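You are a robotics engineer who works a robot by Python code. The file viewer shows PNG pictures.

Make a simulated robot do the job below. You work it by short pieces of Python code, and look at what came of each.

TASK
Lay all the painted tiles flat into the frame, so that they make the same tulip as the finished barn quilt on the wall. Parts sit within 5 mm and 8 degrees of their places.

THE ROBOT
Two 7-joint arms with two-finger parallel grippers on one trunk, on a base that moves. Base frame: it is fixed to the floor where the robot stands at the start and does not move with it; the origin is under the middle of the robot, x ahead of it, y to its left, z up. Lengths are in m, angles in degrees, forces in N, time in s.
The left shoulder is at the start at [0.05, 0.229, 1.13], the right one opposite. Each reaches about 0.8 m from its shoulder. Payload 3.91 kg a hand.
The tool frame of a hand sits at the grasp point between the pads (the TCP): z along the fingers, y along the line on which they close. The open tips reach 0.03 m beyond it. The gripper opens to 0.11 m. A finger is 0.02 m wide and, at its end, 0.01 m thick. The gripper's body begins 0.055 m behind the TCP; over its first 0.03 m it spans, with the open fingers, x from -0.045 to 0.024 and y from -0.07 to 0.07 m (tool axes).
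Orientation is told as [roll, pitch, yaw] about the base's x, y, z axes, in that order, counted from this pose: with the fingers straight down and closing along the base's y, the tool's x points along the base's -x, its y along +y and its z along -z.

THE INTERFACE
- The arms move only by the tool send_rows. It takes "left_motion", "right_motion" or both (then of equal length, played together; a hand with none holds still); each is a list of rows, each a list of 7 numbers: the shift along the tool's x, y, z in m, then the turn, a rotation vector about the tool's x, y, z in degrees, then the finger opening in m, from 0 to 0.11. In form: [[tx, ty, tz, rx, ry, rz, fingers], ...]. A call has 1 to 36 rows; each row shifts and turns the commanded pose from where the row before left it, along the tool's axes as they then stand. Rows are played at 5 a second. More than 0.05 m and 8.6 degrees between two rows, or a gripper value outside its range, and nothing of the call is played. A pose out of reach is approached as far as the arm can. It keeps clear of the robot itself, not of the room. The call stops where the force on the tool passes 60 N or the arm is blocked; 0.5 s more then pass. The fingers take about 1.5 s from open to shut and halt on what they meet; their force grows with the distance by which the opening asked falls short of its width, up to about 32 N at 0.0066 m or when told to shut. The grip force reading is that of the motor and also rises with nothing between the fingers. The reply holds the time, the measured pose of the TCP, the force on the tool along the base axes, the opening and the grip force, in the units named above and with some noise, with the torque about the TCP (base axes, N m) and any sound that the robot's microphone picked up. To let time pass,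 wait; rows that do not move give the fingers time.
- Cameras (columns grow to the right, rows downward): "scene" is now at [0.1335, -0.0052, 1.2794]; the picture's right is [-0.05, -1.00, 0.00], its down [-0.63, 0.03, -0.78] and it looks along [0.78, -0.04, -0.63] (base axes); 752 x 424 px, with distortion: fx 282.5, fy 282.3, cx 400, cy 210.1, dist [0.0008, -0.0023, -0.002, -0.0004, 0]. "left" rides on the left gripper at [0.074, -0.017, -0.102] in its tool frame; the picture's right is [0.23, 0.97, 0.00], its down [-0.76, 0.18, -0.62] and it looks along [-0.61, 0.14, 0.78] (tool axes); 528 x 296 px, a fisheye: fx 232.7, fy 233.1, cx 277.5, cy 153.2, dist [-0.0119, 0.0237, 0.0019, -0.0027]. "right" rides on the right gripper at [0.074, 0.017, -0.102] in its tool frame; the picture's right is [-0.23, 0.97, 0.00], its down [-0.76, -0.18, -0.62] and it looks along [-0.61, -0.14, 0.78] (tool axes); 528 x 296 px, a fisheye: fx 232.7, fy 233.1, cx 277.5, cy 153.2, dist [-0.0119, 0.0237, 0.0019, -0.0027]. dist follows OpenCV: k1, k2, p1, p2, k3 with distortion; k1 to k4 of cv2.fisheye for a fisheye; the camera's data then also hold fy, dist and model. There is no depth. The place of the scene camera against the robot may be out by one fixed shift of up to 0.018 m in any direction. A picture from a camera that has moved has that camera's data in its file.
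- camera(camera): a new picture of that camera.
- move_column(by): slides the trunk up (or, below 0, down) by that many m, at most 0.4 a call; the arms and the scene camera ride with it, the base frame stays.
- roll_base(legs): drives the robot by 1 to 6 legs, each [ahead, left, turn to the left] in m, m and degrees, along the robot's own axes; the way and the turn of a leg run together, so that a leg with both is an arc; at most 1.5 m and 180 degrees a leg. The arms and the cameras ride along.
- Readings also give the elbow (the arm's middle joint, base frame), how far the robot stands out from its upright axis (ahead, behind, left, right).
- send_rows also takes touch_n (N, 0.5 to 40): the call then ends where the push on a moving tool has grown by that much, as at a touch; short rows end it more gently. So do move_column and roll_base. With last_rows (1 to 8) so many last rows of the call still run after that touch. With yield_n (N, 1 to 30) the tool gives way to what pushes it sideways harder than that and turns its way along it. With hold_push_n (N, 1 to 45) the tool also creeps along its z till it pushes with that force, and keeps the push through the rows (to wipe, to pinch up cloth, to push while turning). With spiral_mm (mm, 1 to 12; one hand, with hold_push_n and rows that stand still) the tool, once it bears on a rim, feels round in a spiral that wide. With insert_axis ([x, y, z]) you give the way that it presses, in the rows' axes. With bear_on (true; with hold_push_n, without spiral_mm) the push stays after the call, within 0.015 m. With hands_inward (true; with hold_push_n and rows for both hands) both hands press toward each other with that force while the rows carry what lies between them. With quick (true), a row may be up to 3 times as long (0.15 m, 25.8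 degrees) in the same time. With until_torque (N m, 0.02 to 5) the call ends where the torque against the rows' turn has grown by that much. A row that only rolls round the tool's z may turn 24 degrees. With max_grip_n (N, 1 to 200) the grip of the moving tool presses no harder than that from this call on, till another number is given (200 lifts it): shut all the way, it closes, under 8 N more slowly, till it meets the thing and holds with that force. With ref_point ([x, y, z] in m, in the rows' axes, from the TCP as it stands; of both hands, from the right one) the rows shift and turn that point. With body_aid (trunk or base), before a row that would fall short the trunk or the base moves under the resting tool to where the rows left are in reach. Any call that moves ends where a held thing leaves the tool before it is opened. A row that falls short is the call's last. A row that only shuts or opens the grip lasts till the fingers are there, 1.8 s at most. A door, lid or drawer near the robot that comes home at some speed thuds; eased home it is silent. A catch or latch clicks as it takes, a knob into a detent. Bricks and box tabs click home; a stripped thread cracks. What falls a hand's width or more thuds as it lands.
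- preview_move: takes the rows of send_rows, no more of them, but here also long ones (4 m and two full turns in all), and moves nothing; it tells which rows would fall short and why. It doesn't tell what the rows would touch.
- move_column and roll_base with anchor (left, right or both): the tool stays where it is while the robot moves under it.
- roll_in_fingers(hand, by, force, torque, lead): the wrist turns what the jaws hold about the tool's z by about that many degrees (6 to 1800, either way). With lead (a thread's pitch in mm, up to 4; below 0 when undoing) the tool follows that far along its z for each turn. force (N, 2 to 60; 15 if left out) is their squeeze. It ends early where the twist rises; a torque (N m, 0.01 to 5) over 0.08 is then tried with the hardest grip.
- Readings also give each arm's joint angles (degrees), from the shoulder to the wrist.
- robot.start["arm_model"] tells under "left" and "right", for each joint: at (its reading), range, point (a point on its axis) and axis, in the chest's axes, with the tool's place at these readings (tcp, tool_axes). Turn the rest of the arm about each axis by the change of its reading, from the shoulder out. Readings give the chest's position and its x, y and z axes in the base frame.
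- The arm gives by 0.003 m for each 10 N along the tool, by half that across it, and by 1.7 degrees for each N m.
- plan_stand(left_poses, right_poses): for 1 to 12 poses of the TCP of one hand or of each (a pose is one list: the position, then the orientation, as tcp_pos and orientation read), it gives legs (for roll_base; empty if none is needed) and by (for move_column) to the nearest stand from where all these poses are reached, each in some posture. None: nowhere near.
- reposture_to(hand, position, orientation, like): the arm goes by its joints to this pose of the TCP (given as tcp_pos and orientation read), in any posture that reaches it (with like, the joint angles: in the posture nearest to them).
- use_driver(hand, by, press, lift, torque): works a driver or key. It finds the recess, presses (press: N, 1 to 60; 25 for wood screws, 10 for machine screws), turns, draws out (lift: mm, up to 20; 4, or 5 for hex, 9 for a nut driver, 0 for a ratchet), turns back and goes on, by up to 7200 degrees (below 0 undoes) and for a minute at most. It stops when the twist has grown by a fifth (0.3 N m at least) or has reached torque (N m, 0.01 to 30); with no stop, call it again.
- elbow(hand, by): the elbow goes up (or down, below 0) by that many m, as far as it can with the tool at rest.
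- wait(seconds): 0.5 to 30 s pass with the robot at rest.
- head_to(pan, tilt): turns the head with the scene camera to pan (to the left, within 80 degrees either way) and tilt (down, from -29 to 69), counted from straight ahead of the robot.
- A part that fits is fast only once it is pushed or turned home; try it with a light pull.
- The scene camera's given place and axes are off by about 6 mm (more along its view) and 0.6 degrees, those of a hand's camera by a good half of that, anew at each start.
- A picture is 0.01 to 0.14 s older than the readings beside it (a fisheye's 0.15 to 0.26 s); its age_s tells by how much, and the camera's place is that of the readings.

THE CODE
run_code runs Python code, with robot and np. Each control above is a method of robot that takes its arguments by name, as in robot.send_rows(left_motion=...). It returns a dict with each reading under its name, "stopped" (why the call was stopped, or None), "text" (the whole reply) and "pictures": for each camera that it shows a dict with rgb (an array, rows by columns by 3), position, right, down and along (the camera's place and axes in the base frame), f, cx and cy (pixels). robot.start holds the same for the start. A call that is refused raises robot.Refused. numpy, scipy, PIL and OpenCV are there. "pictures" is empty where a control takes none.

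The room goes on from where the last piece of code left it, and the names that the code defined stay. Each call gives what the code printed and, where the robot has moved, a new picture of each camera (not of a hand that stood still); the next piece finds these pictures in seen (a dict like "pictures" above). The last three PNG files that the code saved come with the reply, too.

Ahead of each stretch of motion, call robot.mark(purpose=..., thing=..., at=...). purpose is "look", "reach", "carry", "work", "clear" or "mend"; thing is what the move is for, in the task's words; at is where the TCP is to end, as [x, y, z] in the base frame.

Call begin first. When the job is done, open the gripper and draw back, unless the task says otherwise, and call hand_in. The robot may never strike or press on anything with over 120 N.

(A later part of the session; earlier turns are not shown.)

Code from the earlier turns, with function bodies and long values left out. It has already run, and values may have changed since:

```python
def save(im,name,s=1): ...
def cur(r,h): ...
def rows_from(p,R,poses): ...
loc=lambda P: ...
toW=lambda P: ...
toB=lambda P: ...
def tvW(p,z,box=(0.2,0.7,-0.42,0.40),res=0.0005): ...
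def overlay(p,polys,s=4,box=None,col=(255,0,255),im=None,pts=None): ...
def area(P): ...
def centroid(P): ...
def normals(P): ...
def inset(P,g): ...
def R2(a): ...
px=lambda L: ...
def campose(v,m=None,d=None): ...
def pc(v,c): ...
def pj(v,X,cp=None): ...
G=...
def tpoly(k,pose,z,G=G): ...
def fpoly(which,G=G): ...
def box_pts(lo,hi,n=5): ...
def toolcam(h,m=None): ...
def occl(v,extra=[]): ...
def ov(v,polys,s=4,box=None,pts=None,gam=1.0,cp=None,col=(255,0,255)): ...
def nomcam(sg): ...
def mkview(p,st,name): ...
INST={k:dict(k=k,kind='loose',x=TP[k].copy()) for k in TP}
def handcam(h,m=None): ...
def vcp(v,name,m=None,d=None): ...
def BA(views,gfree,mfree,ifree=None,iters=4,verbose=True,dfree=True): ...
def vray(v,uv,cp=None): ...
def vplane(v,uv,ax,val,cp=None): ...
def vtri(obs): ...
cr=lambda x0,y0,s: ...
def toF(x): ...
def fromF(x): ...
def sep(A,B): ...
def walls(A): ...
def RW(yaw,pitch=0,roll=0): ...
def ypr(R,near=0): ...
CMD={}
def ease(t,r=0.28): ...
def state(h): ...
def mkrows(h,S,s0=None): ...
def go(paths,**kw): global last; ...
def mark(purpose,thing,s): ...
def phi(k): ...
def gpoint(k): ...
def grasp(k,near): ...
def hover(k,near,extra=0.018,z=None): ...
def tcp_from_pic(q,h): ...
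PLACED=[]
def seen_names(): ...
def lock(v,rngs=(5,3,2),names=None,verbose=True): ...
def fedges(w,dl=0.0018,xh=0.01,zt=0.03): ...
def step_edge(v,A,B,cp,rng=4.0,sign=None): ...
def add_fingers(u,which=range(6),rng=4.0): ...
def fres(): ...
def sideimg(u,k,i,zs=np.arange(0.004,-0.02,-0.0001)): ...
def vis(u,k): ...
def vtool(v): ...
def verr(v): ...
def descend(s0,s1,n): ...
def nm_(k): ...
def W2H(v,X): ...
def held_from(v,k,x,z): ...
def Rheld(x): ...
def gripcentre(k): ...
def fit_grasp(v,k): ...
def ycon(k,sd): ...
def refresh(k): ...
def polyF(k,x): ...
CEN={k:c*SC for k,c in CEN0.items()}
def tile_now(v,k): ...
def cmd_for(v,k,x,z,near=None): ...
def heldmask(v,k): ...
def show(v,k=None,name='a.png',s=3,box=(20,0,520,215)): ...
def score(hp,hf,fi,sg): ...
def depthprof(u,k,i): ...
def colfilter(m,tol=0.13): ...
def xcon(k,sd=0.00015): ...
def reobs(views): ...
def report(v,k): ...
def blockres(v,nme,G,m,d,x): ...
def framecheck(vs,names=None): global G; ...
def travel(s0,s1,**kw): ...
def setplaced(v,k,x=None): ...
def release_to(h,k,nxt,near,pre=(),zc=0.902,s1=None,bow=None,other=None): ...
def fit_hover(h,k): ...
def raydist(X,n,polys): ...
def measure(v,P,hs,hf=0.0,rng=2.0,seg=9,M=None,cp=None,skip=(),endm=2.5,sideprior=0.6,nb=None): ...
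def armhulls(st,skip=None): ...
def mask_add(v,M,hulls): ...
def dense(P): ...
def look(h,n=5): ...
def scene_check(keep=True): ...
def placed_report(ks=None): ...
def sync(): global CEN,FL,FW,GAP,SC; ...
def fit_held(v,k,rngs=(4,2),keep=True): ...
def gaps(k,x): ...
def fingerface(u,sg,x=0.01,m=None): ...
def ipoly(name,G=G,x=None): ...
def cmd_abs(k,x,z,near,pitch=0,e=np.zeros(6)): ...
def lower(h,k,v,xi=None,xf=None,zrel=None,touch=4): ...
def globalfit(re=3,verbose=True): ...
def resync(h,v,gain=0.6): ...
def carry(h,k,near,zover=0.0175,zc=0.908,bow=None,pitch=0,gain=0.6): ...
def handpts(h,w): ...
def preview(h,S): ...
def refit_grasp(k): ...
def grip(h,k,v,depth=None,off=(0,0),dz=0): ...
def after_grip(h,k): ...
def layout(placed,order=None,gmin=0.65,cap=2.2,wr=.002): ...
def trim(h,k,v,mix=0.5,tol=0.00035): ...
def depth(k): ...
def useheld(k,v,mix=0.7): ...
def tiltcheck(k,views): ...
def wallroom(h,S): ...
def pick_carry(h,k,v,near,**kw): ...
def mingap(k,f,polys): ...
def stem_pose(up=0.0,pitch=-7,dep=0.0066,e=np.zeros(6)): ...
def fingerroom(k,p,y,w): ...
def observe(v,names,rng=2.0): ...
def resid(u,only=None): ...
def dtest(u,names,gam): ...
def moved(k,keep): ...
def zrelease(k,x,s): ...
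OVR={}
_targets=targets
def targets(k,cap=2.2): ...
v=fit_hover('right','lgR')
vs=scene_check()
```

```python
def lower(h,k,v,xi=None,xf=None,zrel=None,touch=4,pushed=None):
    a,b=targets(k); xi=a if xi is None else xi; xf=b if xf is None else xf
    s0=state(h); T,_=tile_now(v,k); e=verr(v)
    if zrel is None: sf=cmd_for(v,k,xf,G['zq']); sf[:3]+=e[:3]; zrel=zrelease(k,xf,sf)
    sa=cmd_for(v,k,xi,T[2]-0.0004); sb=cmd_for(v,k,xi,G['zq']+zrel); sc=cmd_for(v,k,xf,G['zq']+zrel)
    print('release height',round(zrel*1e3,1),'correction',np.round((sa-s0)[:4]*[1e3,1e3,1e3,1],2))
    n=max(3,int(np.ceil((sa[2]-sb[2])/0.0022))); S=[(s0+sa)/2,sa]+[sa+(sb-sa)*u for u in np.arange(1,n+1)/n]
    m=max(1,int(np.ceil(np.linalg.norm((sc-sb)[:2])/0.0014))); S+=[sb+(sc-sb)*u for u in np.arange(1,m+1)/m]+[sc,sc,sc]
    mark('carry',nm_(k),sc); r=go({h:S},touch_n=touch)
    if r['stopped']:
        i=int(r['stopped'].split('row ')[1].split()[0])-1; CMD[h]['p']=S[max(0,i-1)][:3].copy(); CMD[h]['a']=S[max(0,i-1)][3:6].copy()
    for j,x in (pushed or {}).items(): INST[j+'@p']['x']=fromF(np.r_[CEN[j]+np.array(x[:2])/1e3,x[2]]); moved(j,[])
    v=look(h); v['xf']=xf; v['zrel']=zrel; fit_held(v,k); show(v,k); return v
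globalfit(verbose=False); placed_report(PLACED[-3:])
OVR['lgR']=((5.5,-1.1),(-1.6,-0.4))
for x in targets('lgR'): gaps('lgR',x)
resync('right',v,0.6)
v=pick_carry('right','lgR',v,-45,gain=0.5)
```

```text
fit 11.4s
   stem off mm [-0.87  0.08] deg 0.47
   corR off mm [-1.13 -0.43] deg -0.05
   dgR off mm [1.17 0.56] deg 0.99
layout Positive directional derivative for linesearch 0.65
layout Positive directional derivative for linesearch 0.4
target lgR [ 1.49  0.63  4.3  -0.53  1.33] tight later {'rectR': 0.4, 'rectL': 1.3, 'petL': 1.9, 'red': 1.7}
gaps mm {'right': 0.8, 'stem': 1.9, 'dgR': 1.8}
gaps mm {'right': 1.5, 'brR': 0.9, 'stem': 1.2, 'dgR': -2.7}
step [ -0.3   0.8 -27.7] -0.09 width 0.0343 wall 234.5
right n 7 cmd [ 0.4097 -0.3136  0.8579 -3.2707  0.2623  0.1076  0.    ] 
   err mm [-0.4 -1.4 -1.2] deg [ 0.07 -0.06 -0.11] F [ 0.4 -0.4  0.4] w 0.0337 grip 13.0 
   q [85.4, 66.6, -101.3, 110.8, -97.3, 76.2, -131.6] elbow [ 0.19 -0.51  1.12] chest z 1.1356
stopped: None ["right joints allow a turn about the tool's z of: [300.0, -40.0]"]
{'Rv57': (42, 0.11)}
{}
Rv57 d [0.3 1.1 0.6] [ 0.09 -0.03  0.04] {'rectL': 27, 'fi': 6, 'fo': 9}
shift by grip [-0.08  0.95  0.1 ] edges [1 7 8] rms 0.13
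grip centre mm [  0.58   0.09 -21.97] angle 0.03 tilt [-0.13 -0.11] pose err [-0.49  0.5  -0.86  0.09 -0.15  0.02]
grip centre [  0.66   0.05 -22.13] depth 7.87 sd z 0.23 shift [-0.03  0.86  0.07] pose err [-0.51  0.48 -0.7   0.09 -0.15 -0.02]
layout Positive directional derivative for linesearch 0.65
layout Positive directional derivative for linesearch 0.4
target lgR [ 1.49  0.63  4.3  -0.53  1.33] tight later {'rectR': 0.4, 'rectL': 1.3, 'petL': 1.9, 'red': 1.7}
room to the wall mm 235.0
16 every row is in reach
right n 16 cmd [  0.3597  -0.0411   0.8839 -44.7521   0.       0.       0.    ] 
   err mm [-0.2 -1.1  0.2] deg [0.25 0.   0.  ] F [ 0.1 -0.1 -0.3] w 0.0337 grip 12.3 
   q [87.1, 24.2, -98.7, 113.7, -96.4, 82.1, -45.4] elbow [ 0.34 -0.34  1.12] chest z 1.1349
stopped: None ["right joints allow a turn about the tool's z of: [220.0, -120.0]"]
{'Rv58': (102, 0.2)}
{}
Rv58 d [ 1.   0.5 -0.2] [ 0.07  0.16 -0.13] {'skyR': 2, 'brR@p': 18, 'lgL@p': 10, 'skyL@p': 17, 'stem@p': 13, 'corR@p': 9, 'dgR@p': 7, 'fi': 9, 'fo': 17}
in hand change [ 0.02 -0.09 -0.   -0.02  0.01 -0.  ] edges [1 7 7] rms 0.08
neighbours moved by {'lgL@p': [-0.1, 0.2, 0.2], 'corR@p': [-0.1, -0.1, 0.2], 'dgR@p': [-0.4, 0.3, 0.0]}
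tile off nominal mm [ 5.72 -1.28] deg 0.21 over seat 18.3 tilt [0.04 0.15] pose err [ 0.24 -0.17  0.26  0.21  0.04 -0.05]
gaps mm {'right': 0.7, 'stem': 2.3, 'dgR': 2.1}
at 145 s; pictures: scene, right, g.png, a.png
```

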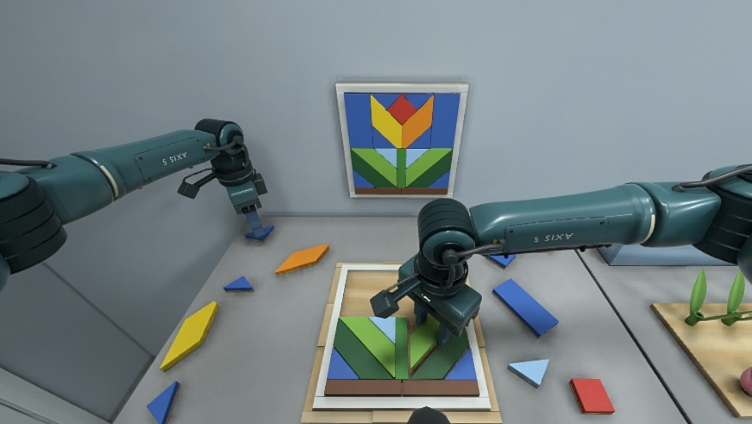

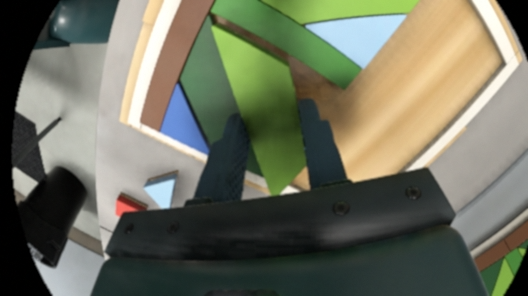

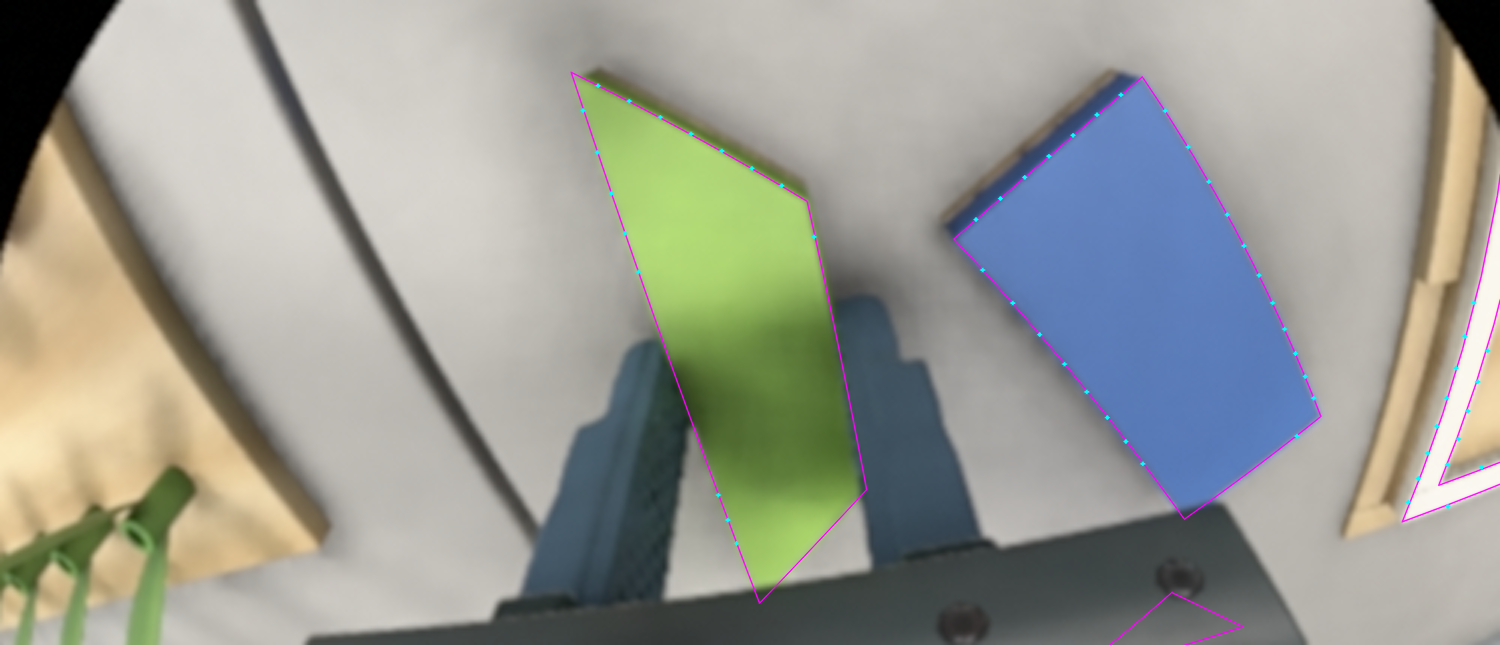

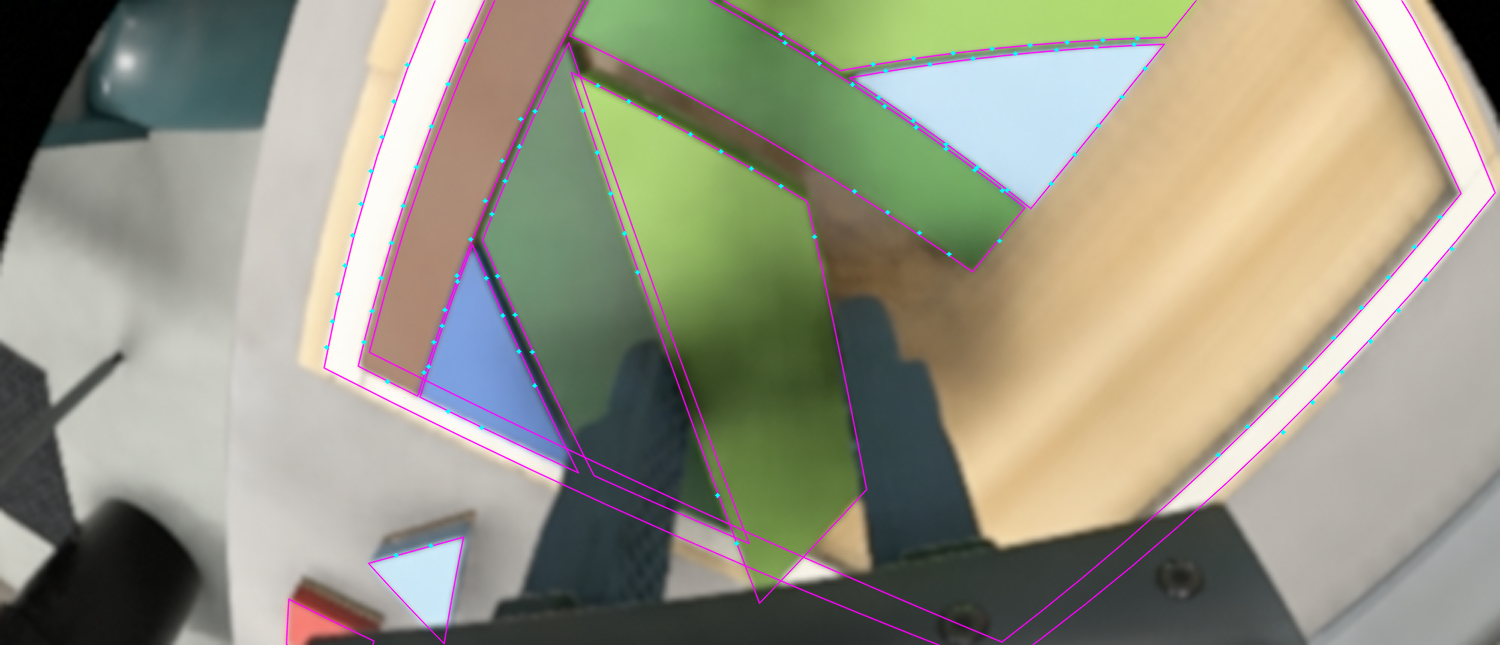

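```python
useheld('lgR',v,0.5)
v=lower('right','lgR',v,pushed={'dgR':(-0.3,-0.3,0)}); placed_report(PLACED[-3:])
```

```text
layout Positive directional derivative for linesearch 0.65
layout Positive directional derivative for linesearch 0.4
target lgR [ 1.36  0.65  4.22 -0.52  1.35] tight later {'rectR': 0.5, 'rectL': 1.4, 'petL': 1.9, 'red': 1.8}
release height 9.4 correction [-0.19  0.21 -0.4  -0.21]
right n 15 cmd [  0.3524  -0.0402   0.875  -44.9647   0.       0.       0.    ] 
   err mm [ 0.7 -1.4 -0.2] deg [-0.04  0.    0.  ] F [0.7 0.8 1.4] w 0.0339 grip 15.9 
   q [86.6, 24.1, -100.0, 114.7, -97.7, 81.0, -43.6] elbow [ 0.34 -0.34  1.11] chest z 1.1349
stopped: None ["right joints allow a turn about the tool's z of: [220.0, -130.0]"]
{'Rv59': (106, 0.18)}
{}
Rv59 d [ 0.3  0.1 -0.3] [ 0.09  0.07 -0.02] {'brR@p': 20, 'lgL@p': 11, 'skyL@p': 18, 'stem@p': 16, 'corR@p': 9, 'dgR@p': 7, 'fi': 7, 'fo': 18}
in hand change [-0.08 -0.08 -0.06 -0.03  0.03 -0.01] edges [1 7 8] rms 0.1
neighbours moved by {'dgR@p': [-0.5, 0.1, 0.0]}
tile off nominal mm [-0.7  -1.32] deg -0.29 over seat 9.3 tilt [-0.09  0.12] pose err [ 1.11 -1.1   0.23 -0.08 -0.03  0.06]
gaps mm {'right': 0.3, 'brR': 2.0, 'stem': 1.8, 'dgR': -0.1}
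   stem off mm [-0.85  0.12] deg 0.52
   corR off mm [-1.28 -0.57] deg 0.28
   dgR off mm [-0.77 -0.18] deg 0.04
at 148 s; pictures: scene, right, a.png
```

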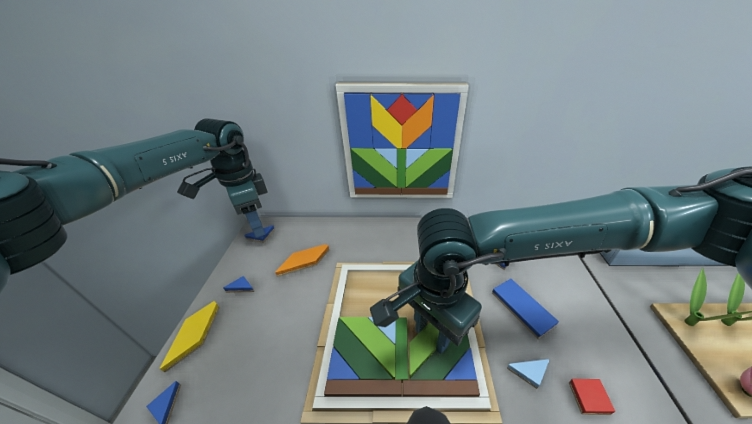

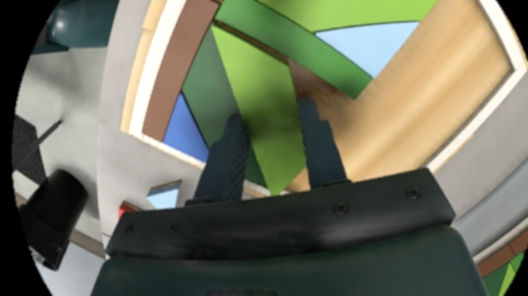

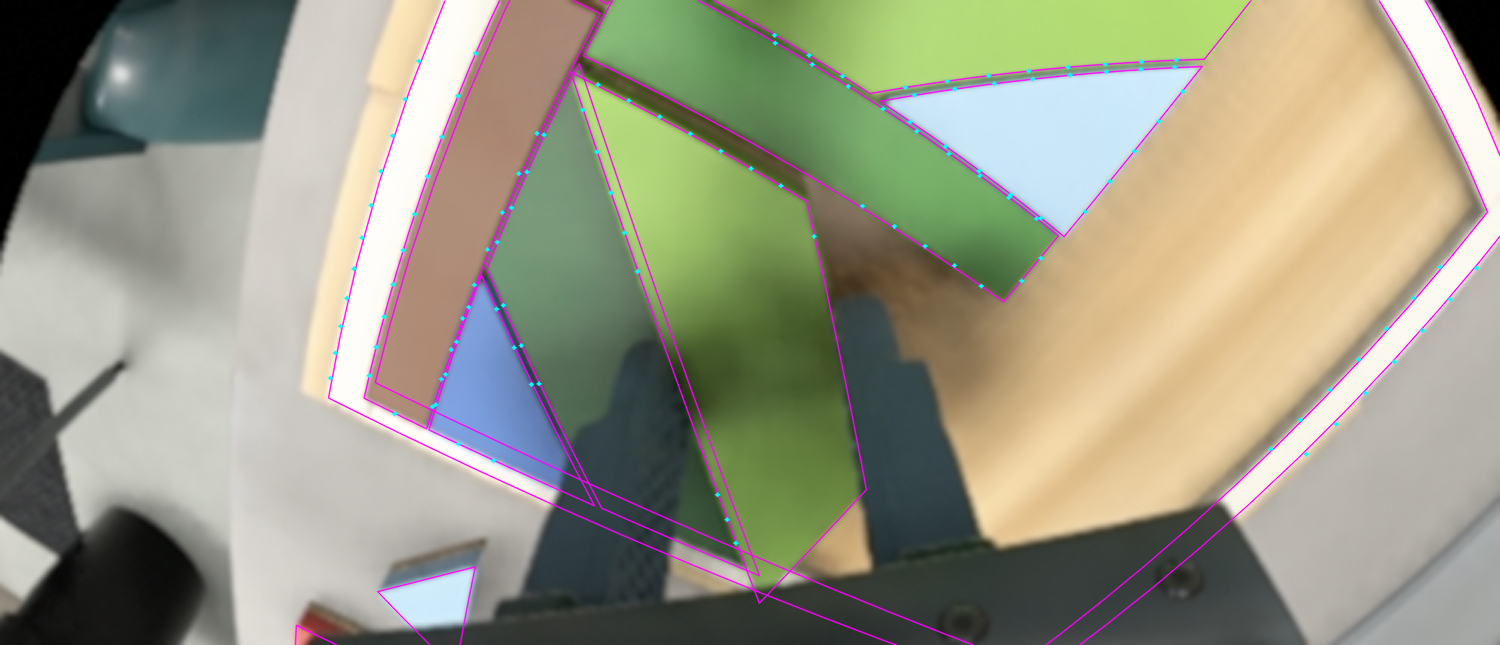

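```python
OVR['lgR']=(None,(-1.2,-0.3)); v['zrel']=0.009
resync('right',v,0.5); pre=trim('right','lgR',v,mix=0.3)
r=release_to('right','lgR','skyR',-83,pre=pre)
v=fit_hover('right','skyR'); show(v); vs=scene_check()
```

```text
target lgR [-1.2  -0.28  0.01 -0.55  1.32] tight later {'rectR': 1.8, 'rectL': 1.4, 'midR': 1.9, 'petL': 1.5, 'red': 1.8}
trim [-0.48  1.02 -0.33  0.31]
room to the wall mm 262.4
11 every row is in reach
right n 3 cmd [  0.3525  -0.0398   0.8748 -44.6956  -0.0164   0.0307   0.052 ] 
   err mm [-0.4 -1.8  0.1] deg [ 0.2   0.02 -0.03] F [ 0.7  1.  -0.3] w 0.0517 grip 0.1 
   q [86.5, 24.0, -100.0, 114.8, -97.7, 81.0, -43.9] elbow [ 0.34 -0.34  1.11] chest z 1.1349
stopped: None ["right joints allow a turn about the tool's z of: [220.0, -130.0]"]
right n 11 cmd [  0.3044  -0.1944   0.885  -83.4497   0.       0.       0.052 ] 
   err mm [-0.8 -0.3 -1.5] deg [ 0.25 -0.3   0.3 ] F [ 0.5 -1.  -0.9] w 0.0517 grip 0.1 
   q [88.2, 58.0, -102.0, 136.8, -100.8, 81.7, -17.1] elbow [ 0.23 -0.48  1.12] chest z 1.1317
stopped: None ["right joints allow a turn about the tool's z of: [190.0, -150.0]"]
{'Rv60': (60, 0.09)}
{}
Rv60 d [ 0.1 -0.2  0. ] [-0.01  0.08 -0.09] {'rectR': 11, 'midR': 8, 'rectL': 21, 'skyR': 17, 'red': 3}
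tile update [ 0.02 -0.01  0.06] pose err [-0.6  -0.52 -0.73  0.11 -0.31  0.18]
scene residuals px {'brR@p': (18, 0.36), 'brL@p': (18, 0.28), 'corL@p': (10, 0.1), 'dgL@p': (18, 0.12), 'lgL@p': (18, 0.14), 'skyL@p': (8, 0.09), 'stem@p': (12, 0.32), 'corR@p': (10, 0.05), 'dgR@p': (17, 0.23), 'lgR@p': (17, 0.29)}
at 151 s; pictures: scene, right, a.png
```

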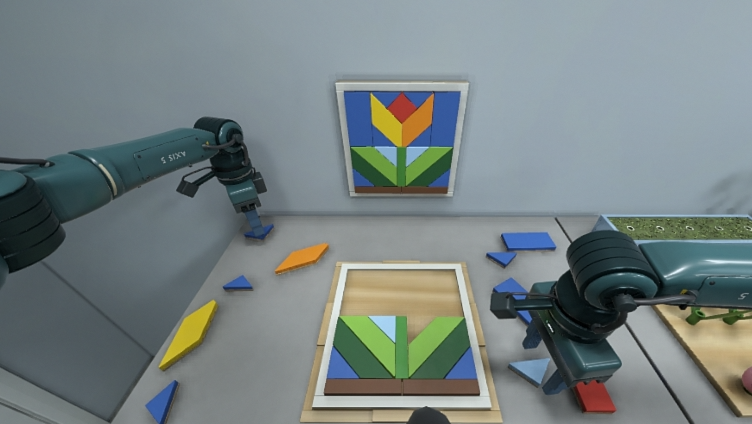

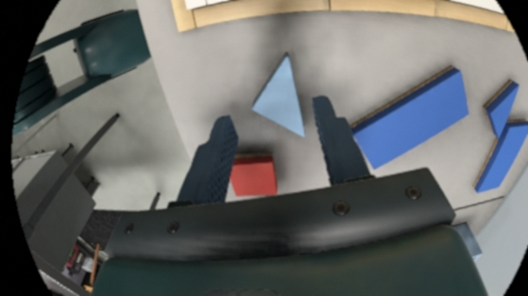

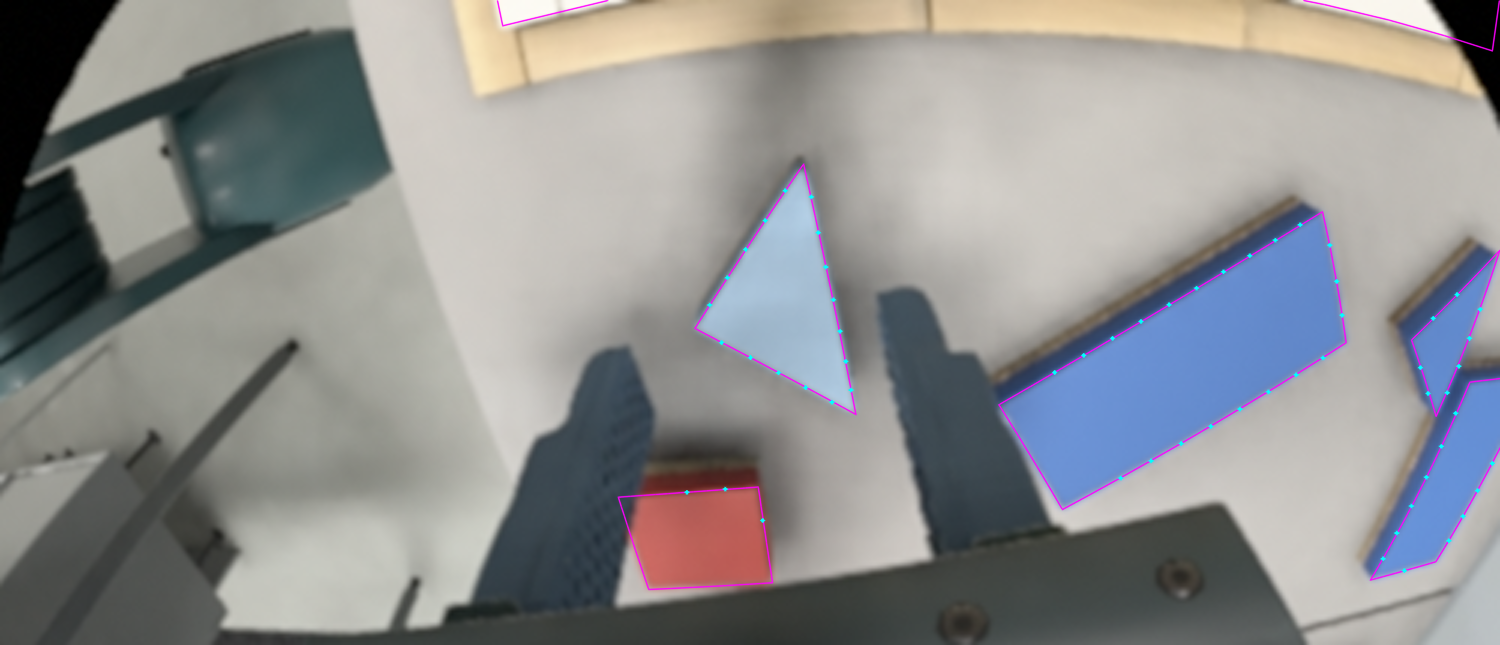

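```python
globalfit(verbose=False); placed_report(PLACED[-4:]); resync('right',v,0.5); DEPTH=0.0066
v=pick_carry('right','skyR',v,-225,gain=0.5)
```

```text
fit 12.3s
   stem off mm [-0.77  0.1 ] deg 0.5
   corR off mm [-1.24 -0.54] deg 0.21
   dgR off mm [-1.12  0.17] deg -0.15
   lgR off mm [-1.48 -0.02] deg -0.33
step [  0.7   0.6 -25.7] -0.13 width 0.034 wall 329.0
right n 7 cmd [  0.3048  -0.1942   0.8589 -83.4969  -0.1533   0.1161   0.    ] 
   err mm [ 0.4 -1.8 -1.2] deg [-0.2  -0.05  0.18] F [-0.  -0.1 -0.1] w 0.0336 grip 15.3 
   q [84.6, 57.3, -104.0, 135.3, -105.7, 79.5, -16.5] elbow [ 0.23 -0.48  1.11] chest z 1.1317
stopped: None ["right joints allow a turn about the tool's z of: [190.0, -160.0]"]
{'Rv62': (32, 0.12)}
{}
Rv62 d [-0.7  1.   0.1] [-0.09 -0.01 -0.01] {'rectR': 8, 'midR': 4, 'rectL': 19, 'fo': 1}
shift by grip [-0.51  0.1  -0.59] edges [3 1 5] rms 0.19
grip centre mm [ -0.24  -0.1  -23.98] angle -0.35 tilt [-0.21  0.32] pose err [-0.83 -0.28  0.18 -0.17 -0.16  0.09]
grip centre [ -0.2   -0.03 -23.84] depth 6.16 sd z 0.26 shift [-0.35 -0.03 -0.33] pose err [-0.74 -0.45  0.04 -0.14 -0.09  0.12]
target skyR [-1.42  0.59  1.19 -0.93  2.2 ] tight later {'rectR': 1.8, 'rectL': 1.3, 'petL': 1.6, 'red': 1.8}
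room to the wall mm 207.1
27 every row is in reach
right n 27 cmd [   0.3805   -0.0163    0.8856 -224.6304    0.        0.        0.    ] 
   err mm [ 0.7  0.7 -0.8] deg [ 0.03 -0.1   0.2 ] F [ 0.3 -0.5 -0.6] w 0.0335 grip 15.6 
   q [84.9, 19.1, -95.4, 106.1, -96.4, 84.7, 132.1] elbow [ 0.35 -0.31  1.1 ] chest z 1.1336
stopped: None ["right joints allow a turn about the tool's z of: [40.0, -300.0]"]
{'Rv63': (129, 0.25)}
{}
Rv63 d [ 0.5  0.7 -0. ] [ 0.    0.12 -0.02] {'midL': 3, 'petR': 9, 'brR@p': 14, 'lgL@p': 3, 'skyL@p': 4, 'stem@p': 3, 'corR@p': 14, 'dgR@p': 21, 'lgR@p': 12, 'fi': 18, 'fo': 28}
in hand change [ 0.34  0.37 -0.45  0.03 -0.   -0.01] edges [3 1] rms 0.05
neighbours moved by {'lgL@p': [-0.1, 0.2, 0.2], 'lgR@p': [0.0, -0.2, -0.1]}
tile off nominal mm [1.66 0.95] deg -0.02 over seat 18.0 tilt [-0.09  0.1 ] pose err [ 0.57  1.93 -0.06 -0.02 -0.11  0.25]
gaps mm {'stem': 0.4, 'lgR': 3.9}
at 160 s; pictures: scene, right, g.png, a.png
```

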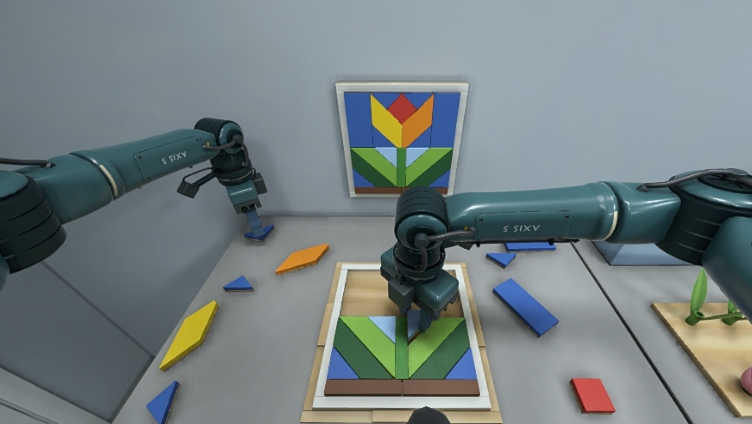

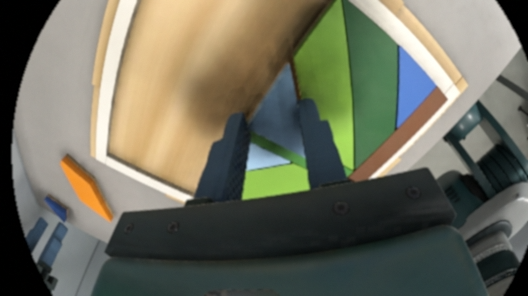

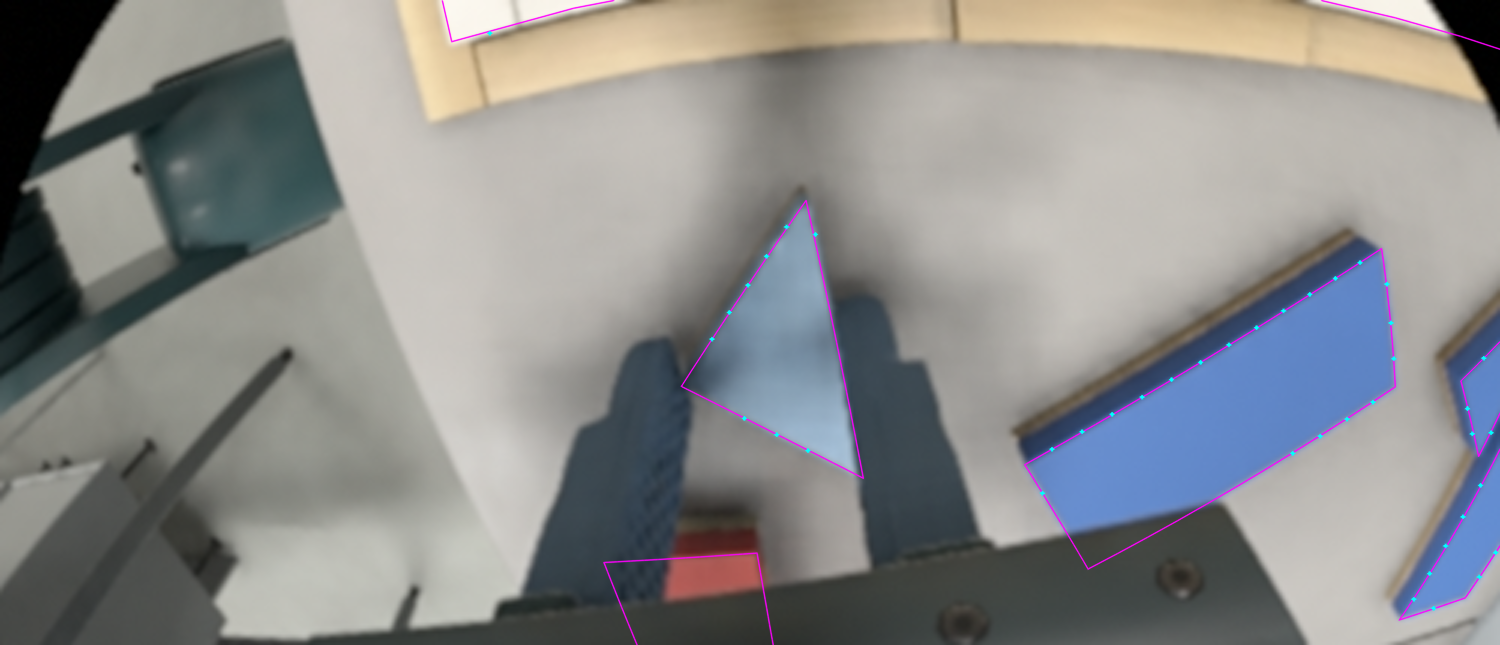

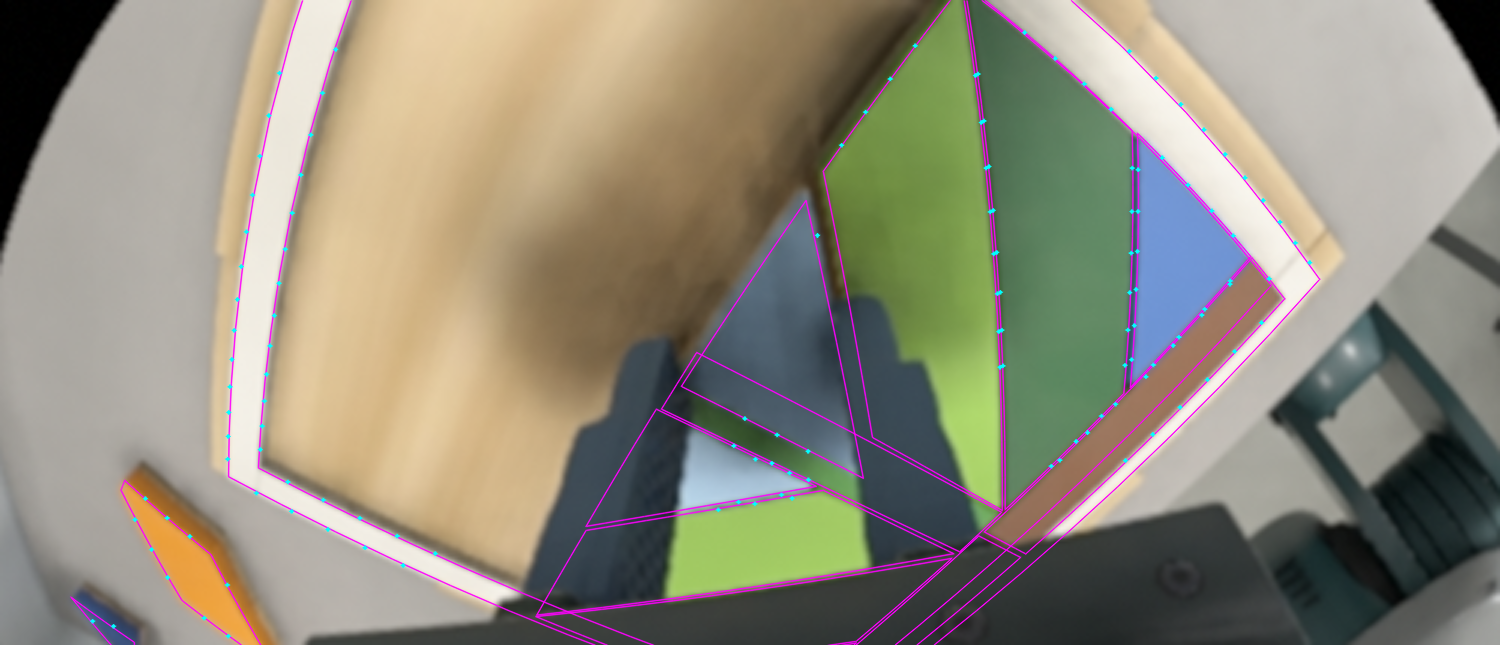

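```python
useheld('skyR',v,0.4)
v=lower('right','skyR',v)
```

```text
target skyR [-1.5   0.66  1.02 -0.86  2.2 ] tight later {'rectR': 1.8, 'rectL': 1.4, 'petL': 1.6, 'red': 1.8}
release height 7.7 correction [-0.45 -1.79 -0.4   0.2 ]
right n 13 cmd [   0.3776   -0.0166    0.8753 -224.4305    0.        0.        0.    ] 
   err mm [ 0.2  1.2 -2. ] deg [-0.07 -0.1   0.2 ] F [-0.2  0.5  0.1] w 0.0335 grip 15.4 
   q [83.9, 19.3, -96.2, 106.3, -97.7, 83.9, 132.3] elbow [ 0.35 -0.31  1.1 ] chest z 1.1336
stopped: None ["right joints allow a turn about the tool's z of: [40.0, -300.0]"]
{'Rv64': (128, 0.21)}
{}
Rv64 d [1.6 0.  0.9] [-0.06  0.03 -0.03] {'midL': 3, 'petR': 10, 'brR@p': 13, 'lgL@p': 2, 'skyL@p': 4, 'stem@p': 2, 'corR@p': 14, 'dgR@p': 20, 'lgR@p': 13, 'fi': 18, 'fo': 29}
in hand change [-0.43 -0.21 -0.32  0.04 -0.02 -0.04] edges [3 1 5] rms 0.14
neighbours moved by {}
tile off nominal mm [-0.65 -0.31] deg -0.16 over seat 7.1 tilt [-0.06  0.07] pose err [ 1.45  0.93 -0.64 -0.18 -0.15  0.25]
gaps mm {'stem': 1.6, 'lgR': 1.6}
at 163 s; pictures: scene, right, a.png
```

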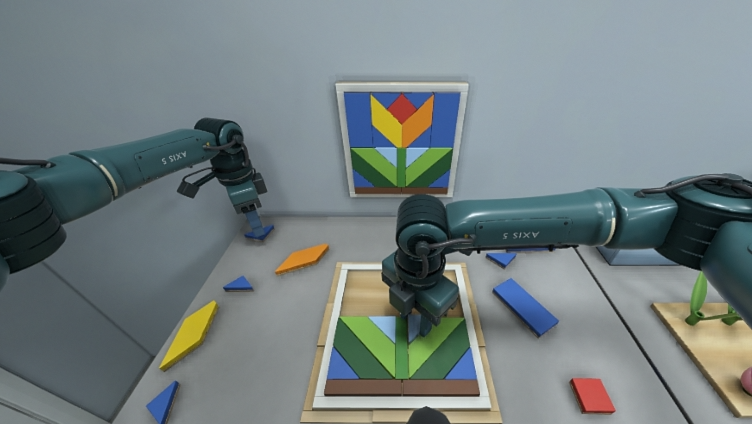

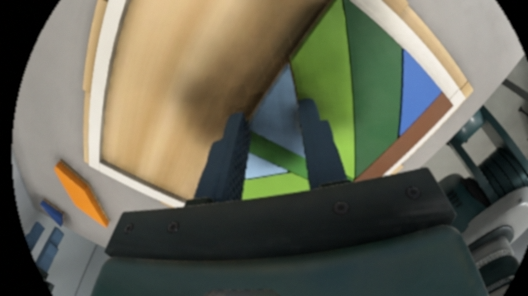

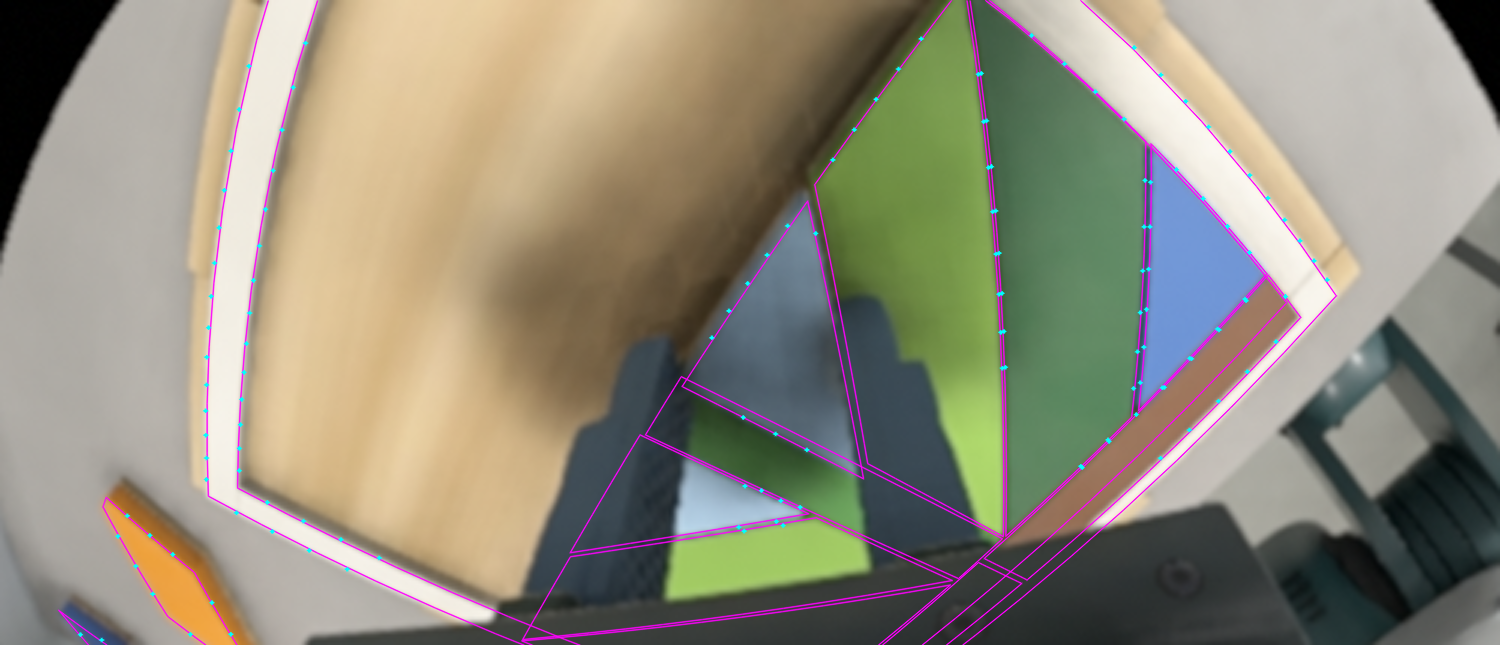

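```python
resync('right',v,0.6); OVR['skyR']=(None,(-1.4,0.2)); v['zrel']=0.0074; pre=trim('right','skyR',v,mix=0.4)
r=release_to('right','skyR','rectR',-268,pre=pre)
v=fit_hover('right','rectR'); show(v); vs=scene_check()
```

```text
target skyR [-1.53  0.69  0.89 -0.83  2.2 ] tight later {'rectR': 1.9, 'rectL': 1.4, 'petL': 1.6, 'red': 1.9}
trim [-0.96  0.59  0.29  0.29]
room to the wall mm 45.4
18 every row is in reach
right n 3 cmd [   0.3775   -0.0154    0.8752 -224.2488   -0.0917    0.1496    0.042 ] 
   err mm [-0.1 -0.7  0.4] deg [ 0.15 -0.01  0.15] F [ 0.1  0.1 -0.1] w 0.0414 grip 0.1 
   q [84.0, 19.3, -96.1, 106.5, -97.6, 83.9, 132.0] elbow [ 0.35 -0.31  1.1 ] chest z 1.1336
stopped: None ["right joints allow a turn about the tool's z of: [40.0, -300.0]"]
right n 18 cmd [   0.5897   -0.2845    0.885  -267.8781    0.        0.        0.0669] 
   err mm [ 0.9  1.  -1.6] deg [0.38 0.   0.  ] F [-0.2 -0.2  0.1] w 0.0664 grip 0.1 
   q [84.1, 35.5, -90.7, 60.9, -92.2, 84.0, 113.0] elbow [ 0.31 -0.39  1.11] chest z 1.1336
stopped: None ["right joints allow a turn about the tool's z of: [60.0, -280.0]"]
{'Rv65': (54, 0.1)}
{}
Rv65 d [-0.1  0.2  1.2] [-0.02  0.04  0.06] {'rectR': 33, 'rectL': 16, 'brR@p': 1, 'corR@p': 3, 'dgR@p': 1}
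tile update [ 0.    0.02 -0.07] pose err [0.45 1.84 0.35 0.36 0.03 0.02]
scene residuals px {'brR@p': (18, 0.36), 'brL@p': (18, 0.24), 'corL@p': (10, 0.08), 'dgL@p': (17, 0.13), 'lgL@p': (17, 0.18), 'skyL@p': (8, 0.08), 'stem@p': (13, 0.21), 'corR@p': (10, 0.15), 'dgR@p': (17, 0.29), 'lgR@p': (17, 0.26), 'skyR@p': (8, 0.29)}
at 167 s; pictures: scene, right, a.png
```

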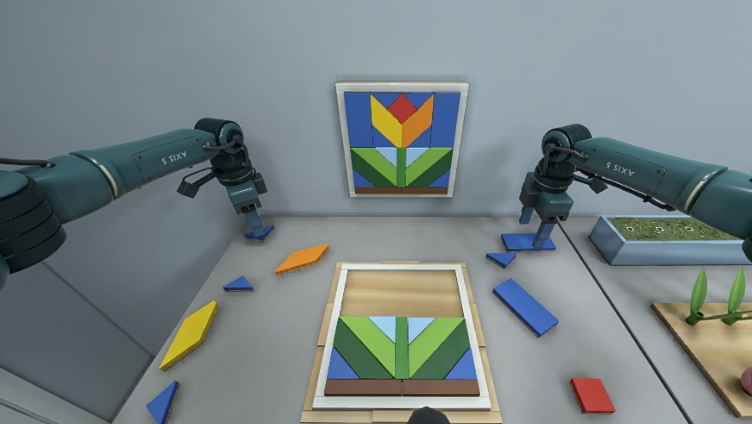

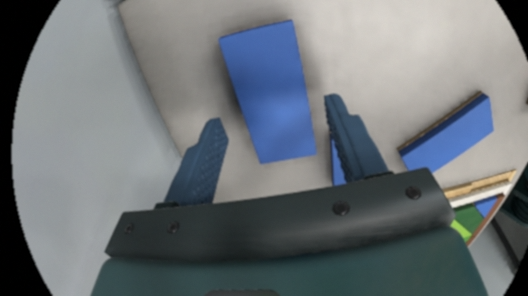

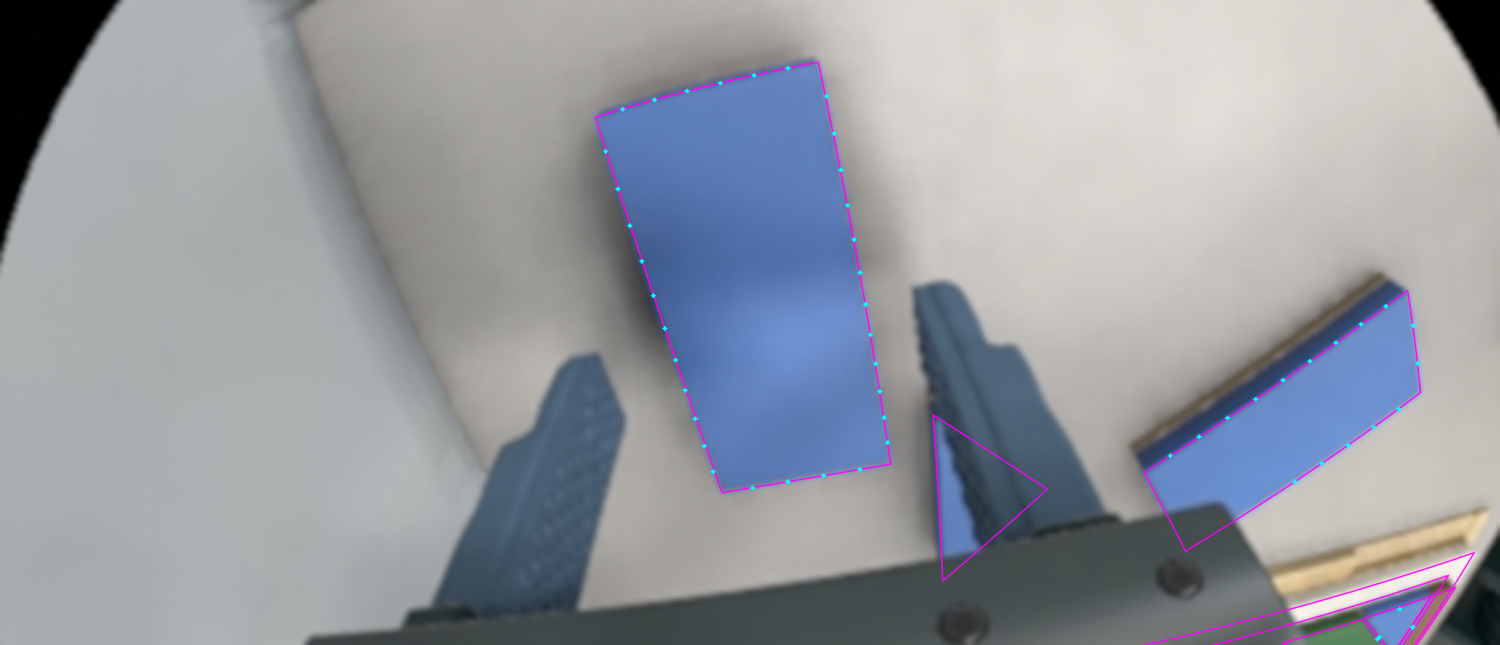

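```python
globalfit(verbose=False); placed_report(PLACED[-3:]); resync('right',v,0.5); DEPTH=0.0068
v=pick_carry('right','rectR',v,-180,gain=0.5)
```

```text
fit 13.7s
   dgR off mm [-1.26  0.14] deg -0.36
   lgR off mm [-1.5  -0.41] deg -0.37
   skyR off mm [-1.79 -0.08] deg -0.12
step [ -0.4  -1.9 -26.9] -0.4 width 0.0489 wall 45.7
right n 7 cmd [   0.5895   -0.2855    0.8582 -268.1118   -0.0037   -0.0039    0.    ] 
   err mm [-0.2 -0.9 -1. ] deg [ 0.21  0.   -0.1 ] F [-0.1  0.7 -0.2] w 0.0487 grip 12.2 
   q [81.4, 35.2, -91.1, 59.7, -93.0, 81.2, 112.6] elbow [ 0.31 -0.39  1.09] chest z 1.1336
stopped: None ["right joints allow a turn about the tool's z of: [60.0, -280.0]"]
{'Rv67': (20, 0.06)}
{}
Rv67 d [0.  0.6 0.2] [-0.05 -0.01 -0.04] {'rectL': 14, 'brR@p': 3, 'corR@p': 2, 'dgR@p': 1}
shift by grip [-0.8   0.16 -0.27] edges [7 6 0 4] rms 0.14
grip centre mm [  1.31   0.14 -22.38] angle -0.21 tilt [ 0.11 -0.06] pose err [-0.49 -0.19 -0.73  0.1   0.07 -0.11]
grip centre [  1.25   0.17 -22.2 ] depth 7.8 sd z 0.24 shift [-0.94  0.03 -0.26] pose err [-0.59 -0.29 -0.92  0.1   0.01 -0.07]
target rectR [-0.46 -0.22 -0.76  0.83  1.95] tight later {'rectL': 1.3, 'petL': 1.6, 'red': 1.8}
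room to the wall mm 46.0
19 every row is in reach
right n 19 cmd [   0.4479   -0.0767    0.8839 -179.5378    0.        0.        0.    ] 
   err mm [1.6 0.6 0.3] deg [ 0.14  0.1  -0.1 ] F [-0.3  0.1 -0.5] w 0.0488 grip 15.4 
   q [86.3, 27.1, -95.5, 98.2, -94.4, 83.3, 70.9] elbow [ 0.34 -0.35  1.11] chest z 1.1309
stopped: None ["right joints allow a turn about the tool's z of: [100.0, -240.0]"]
{'Rv68': (62, 0.11)}
{}
Rv68 d [-0.4  0.3 -0.9] [-0.06  0.09 -0.07] {'topR': 1, 'petL': 6, 'rectL': 24, 'fi': 19, 'fo': 12}
in hand change [ 0.09 -0.13  0.19  0.01 -0.01 -0.02] edges [8 5] rms 0.18
tile off nominal mm [-0.72  1.68] deg 0.06 over seat 18.0 tilt [-0.01  0.1 ] pose err [ 0.03  0.87 -0.02  0.06  0.01  0.03]
gaps mm {'far': 1.9, 'right': 2.7, 'dgR': 3.3, 'lgR': 2.0, 'skyR': 2.3}
at 174 s; pictures: scene, right, g.png, a.png
```

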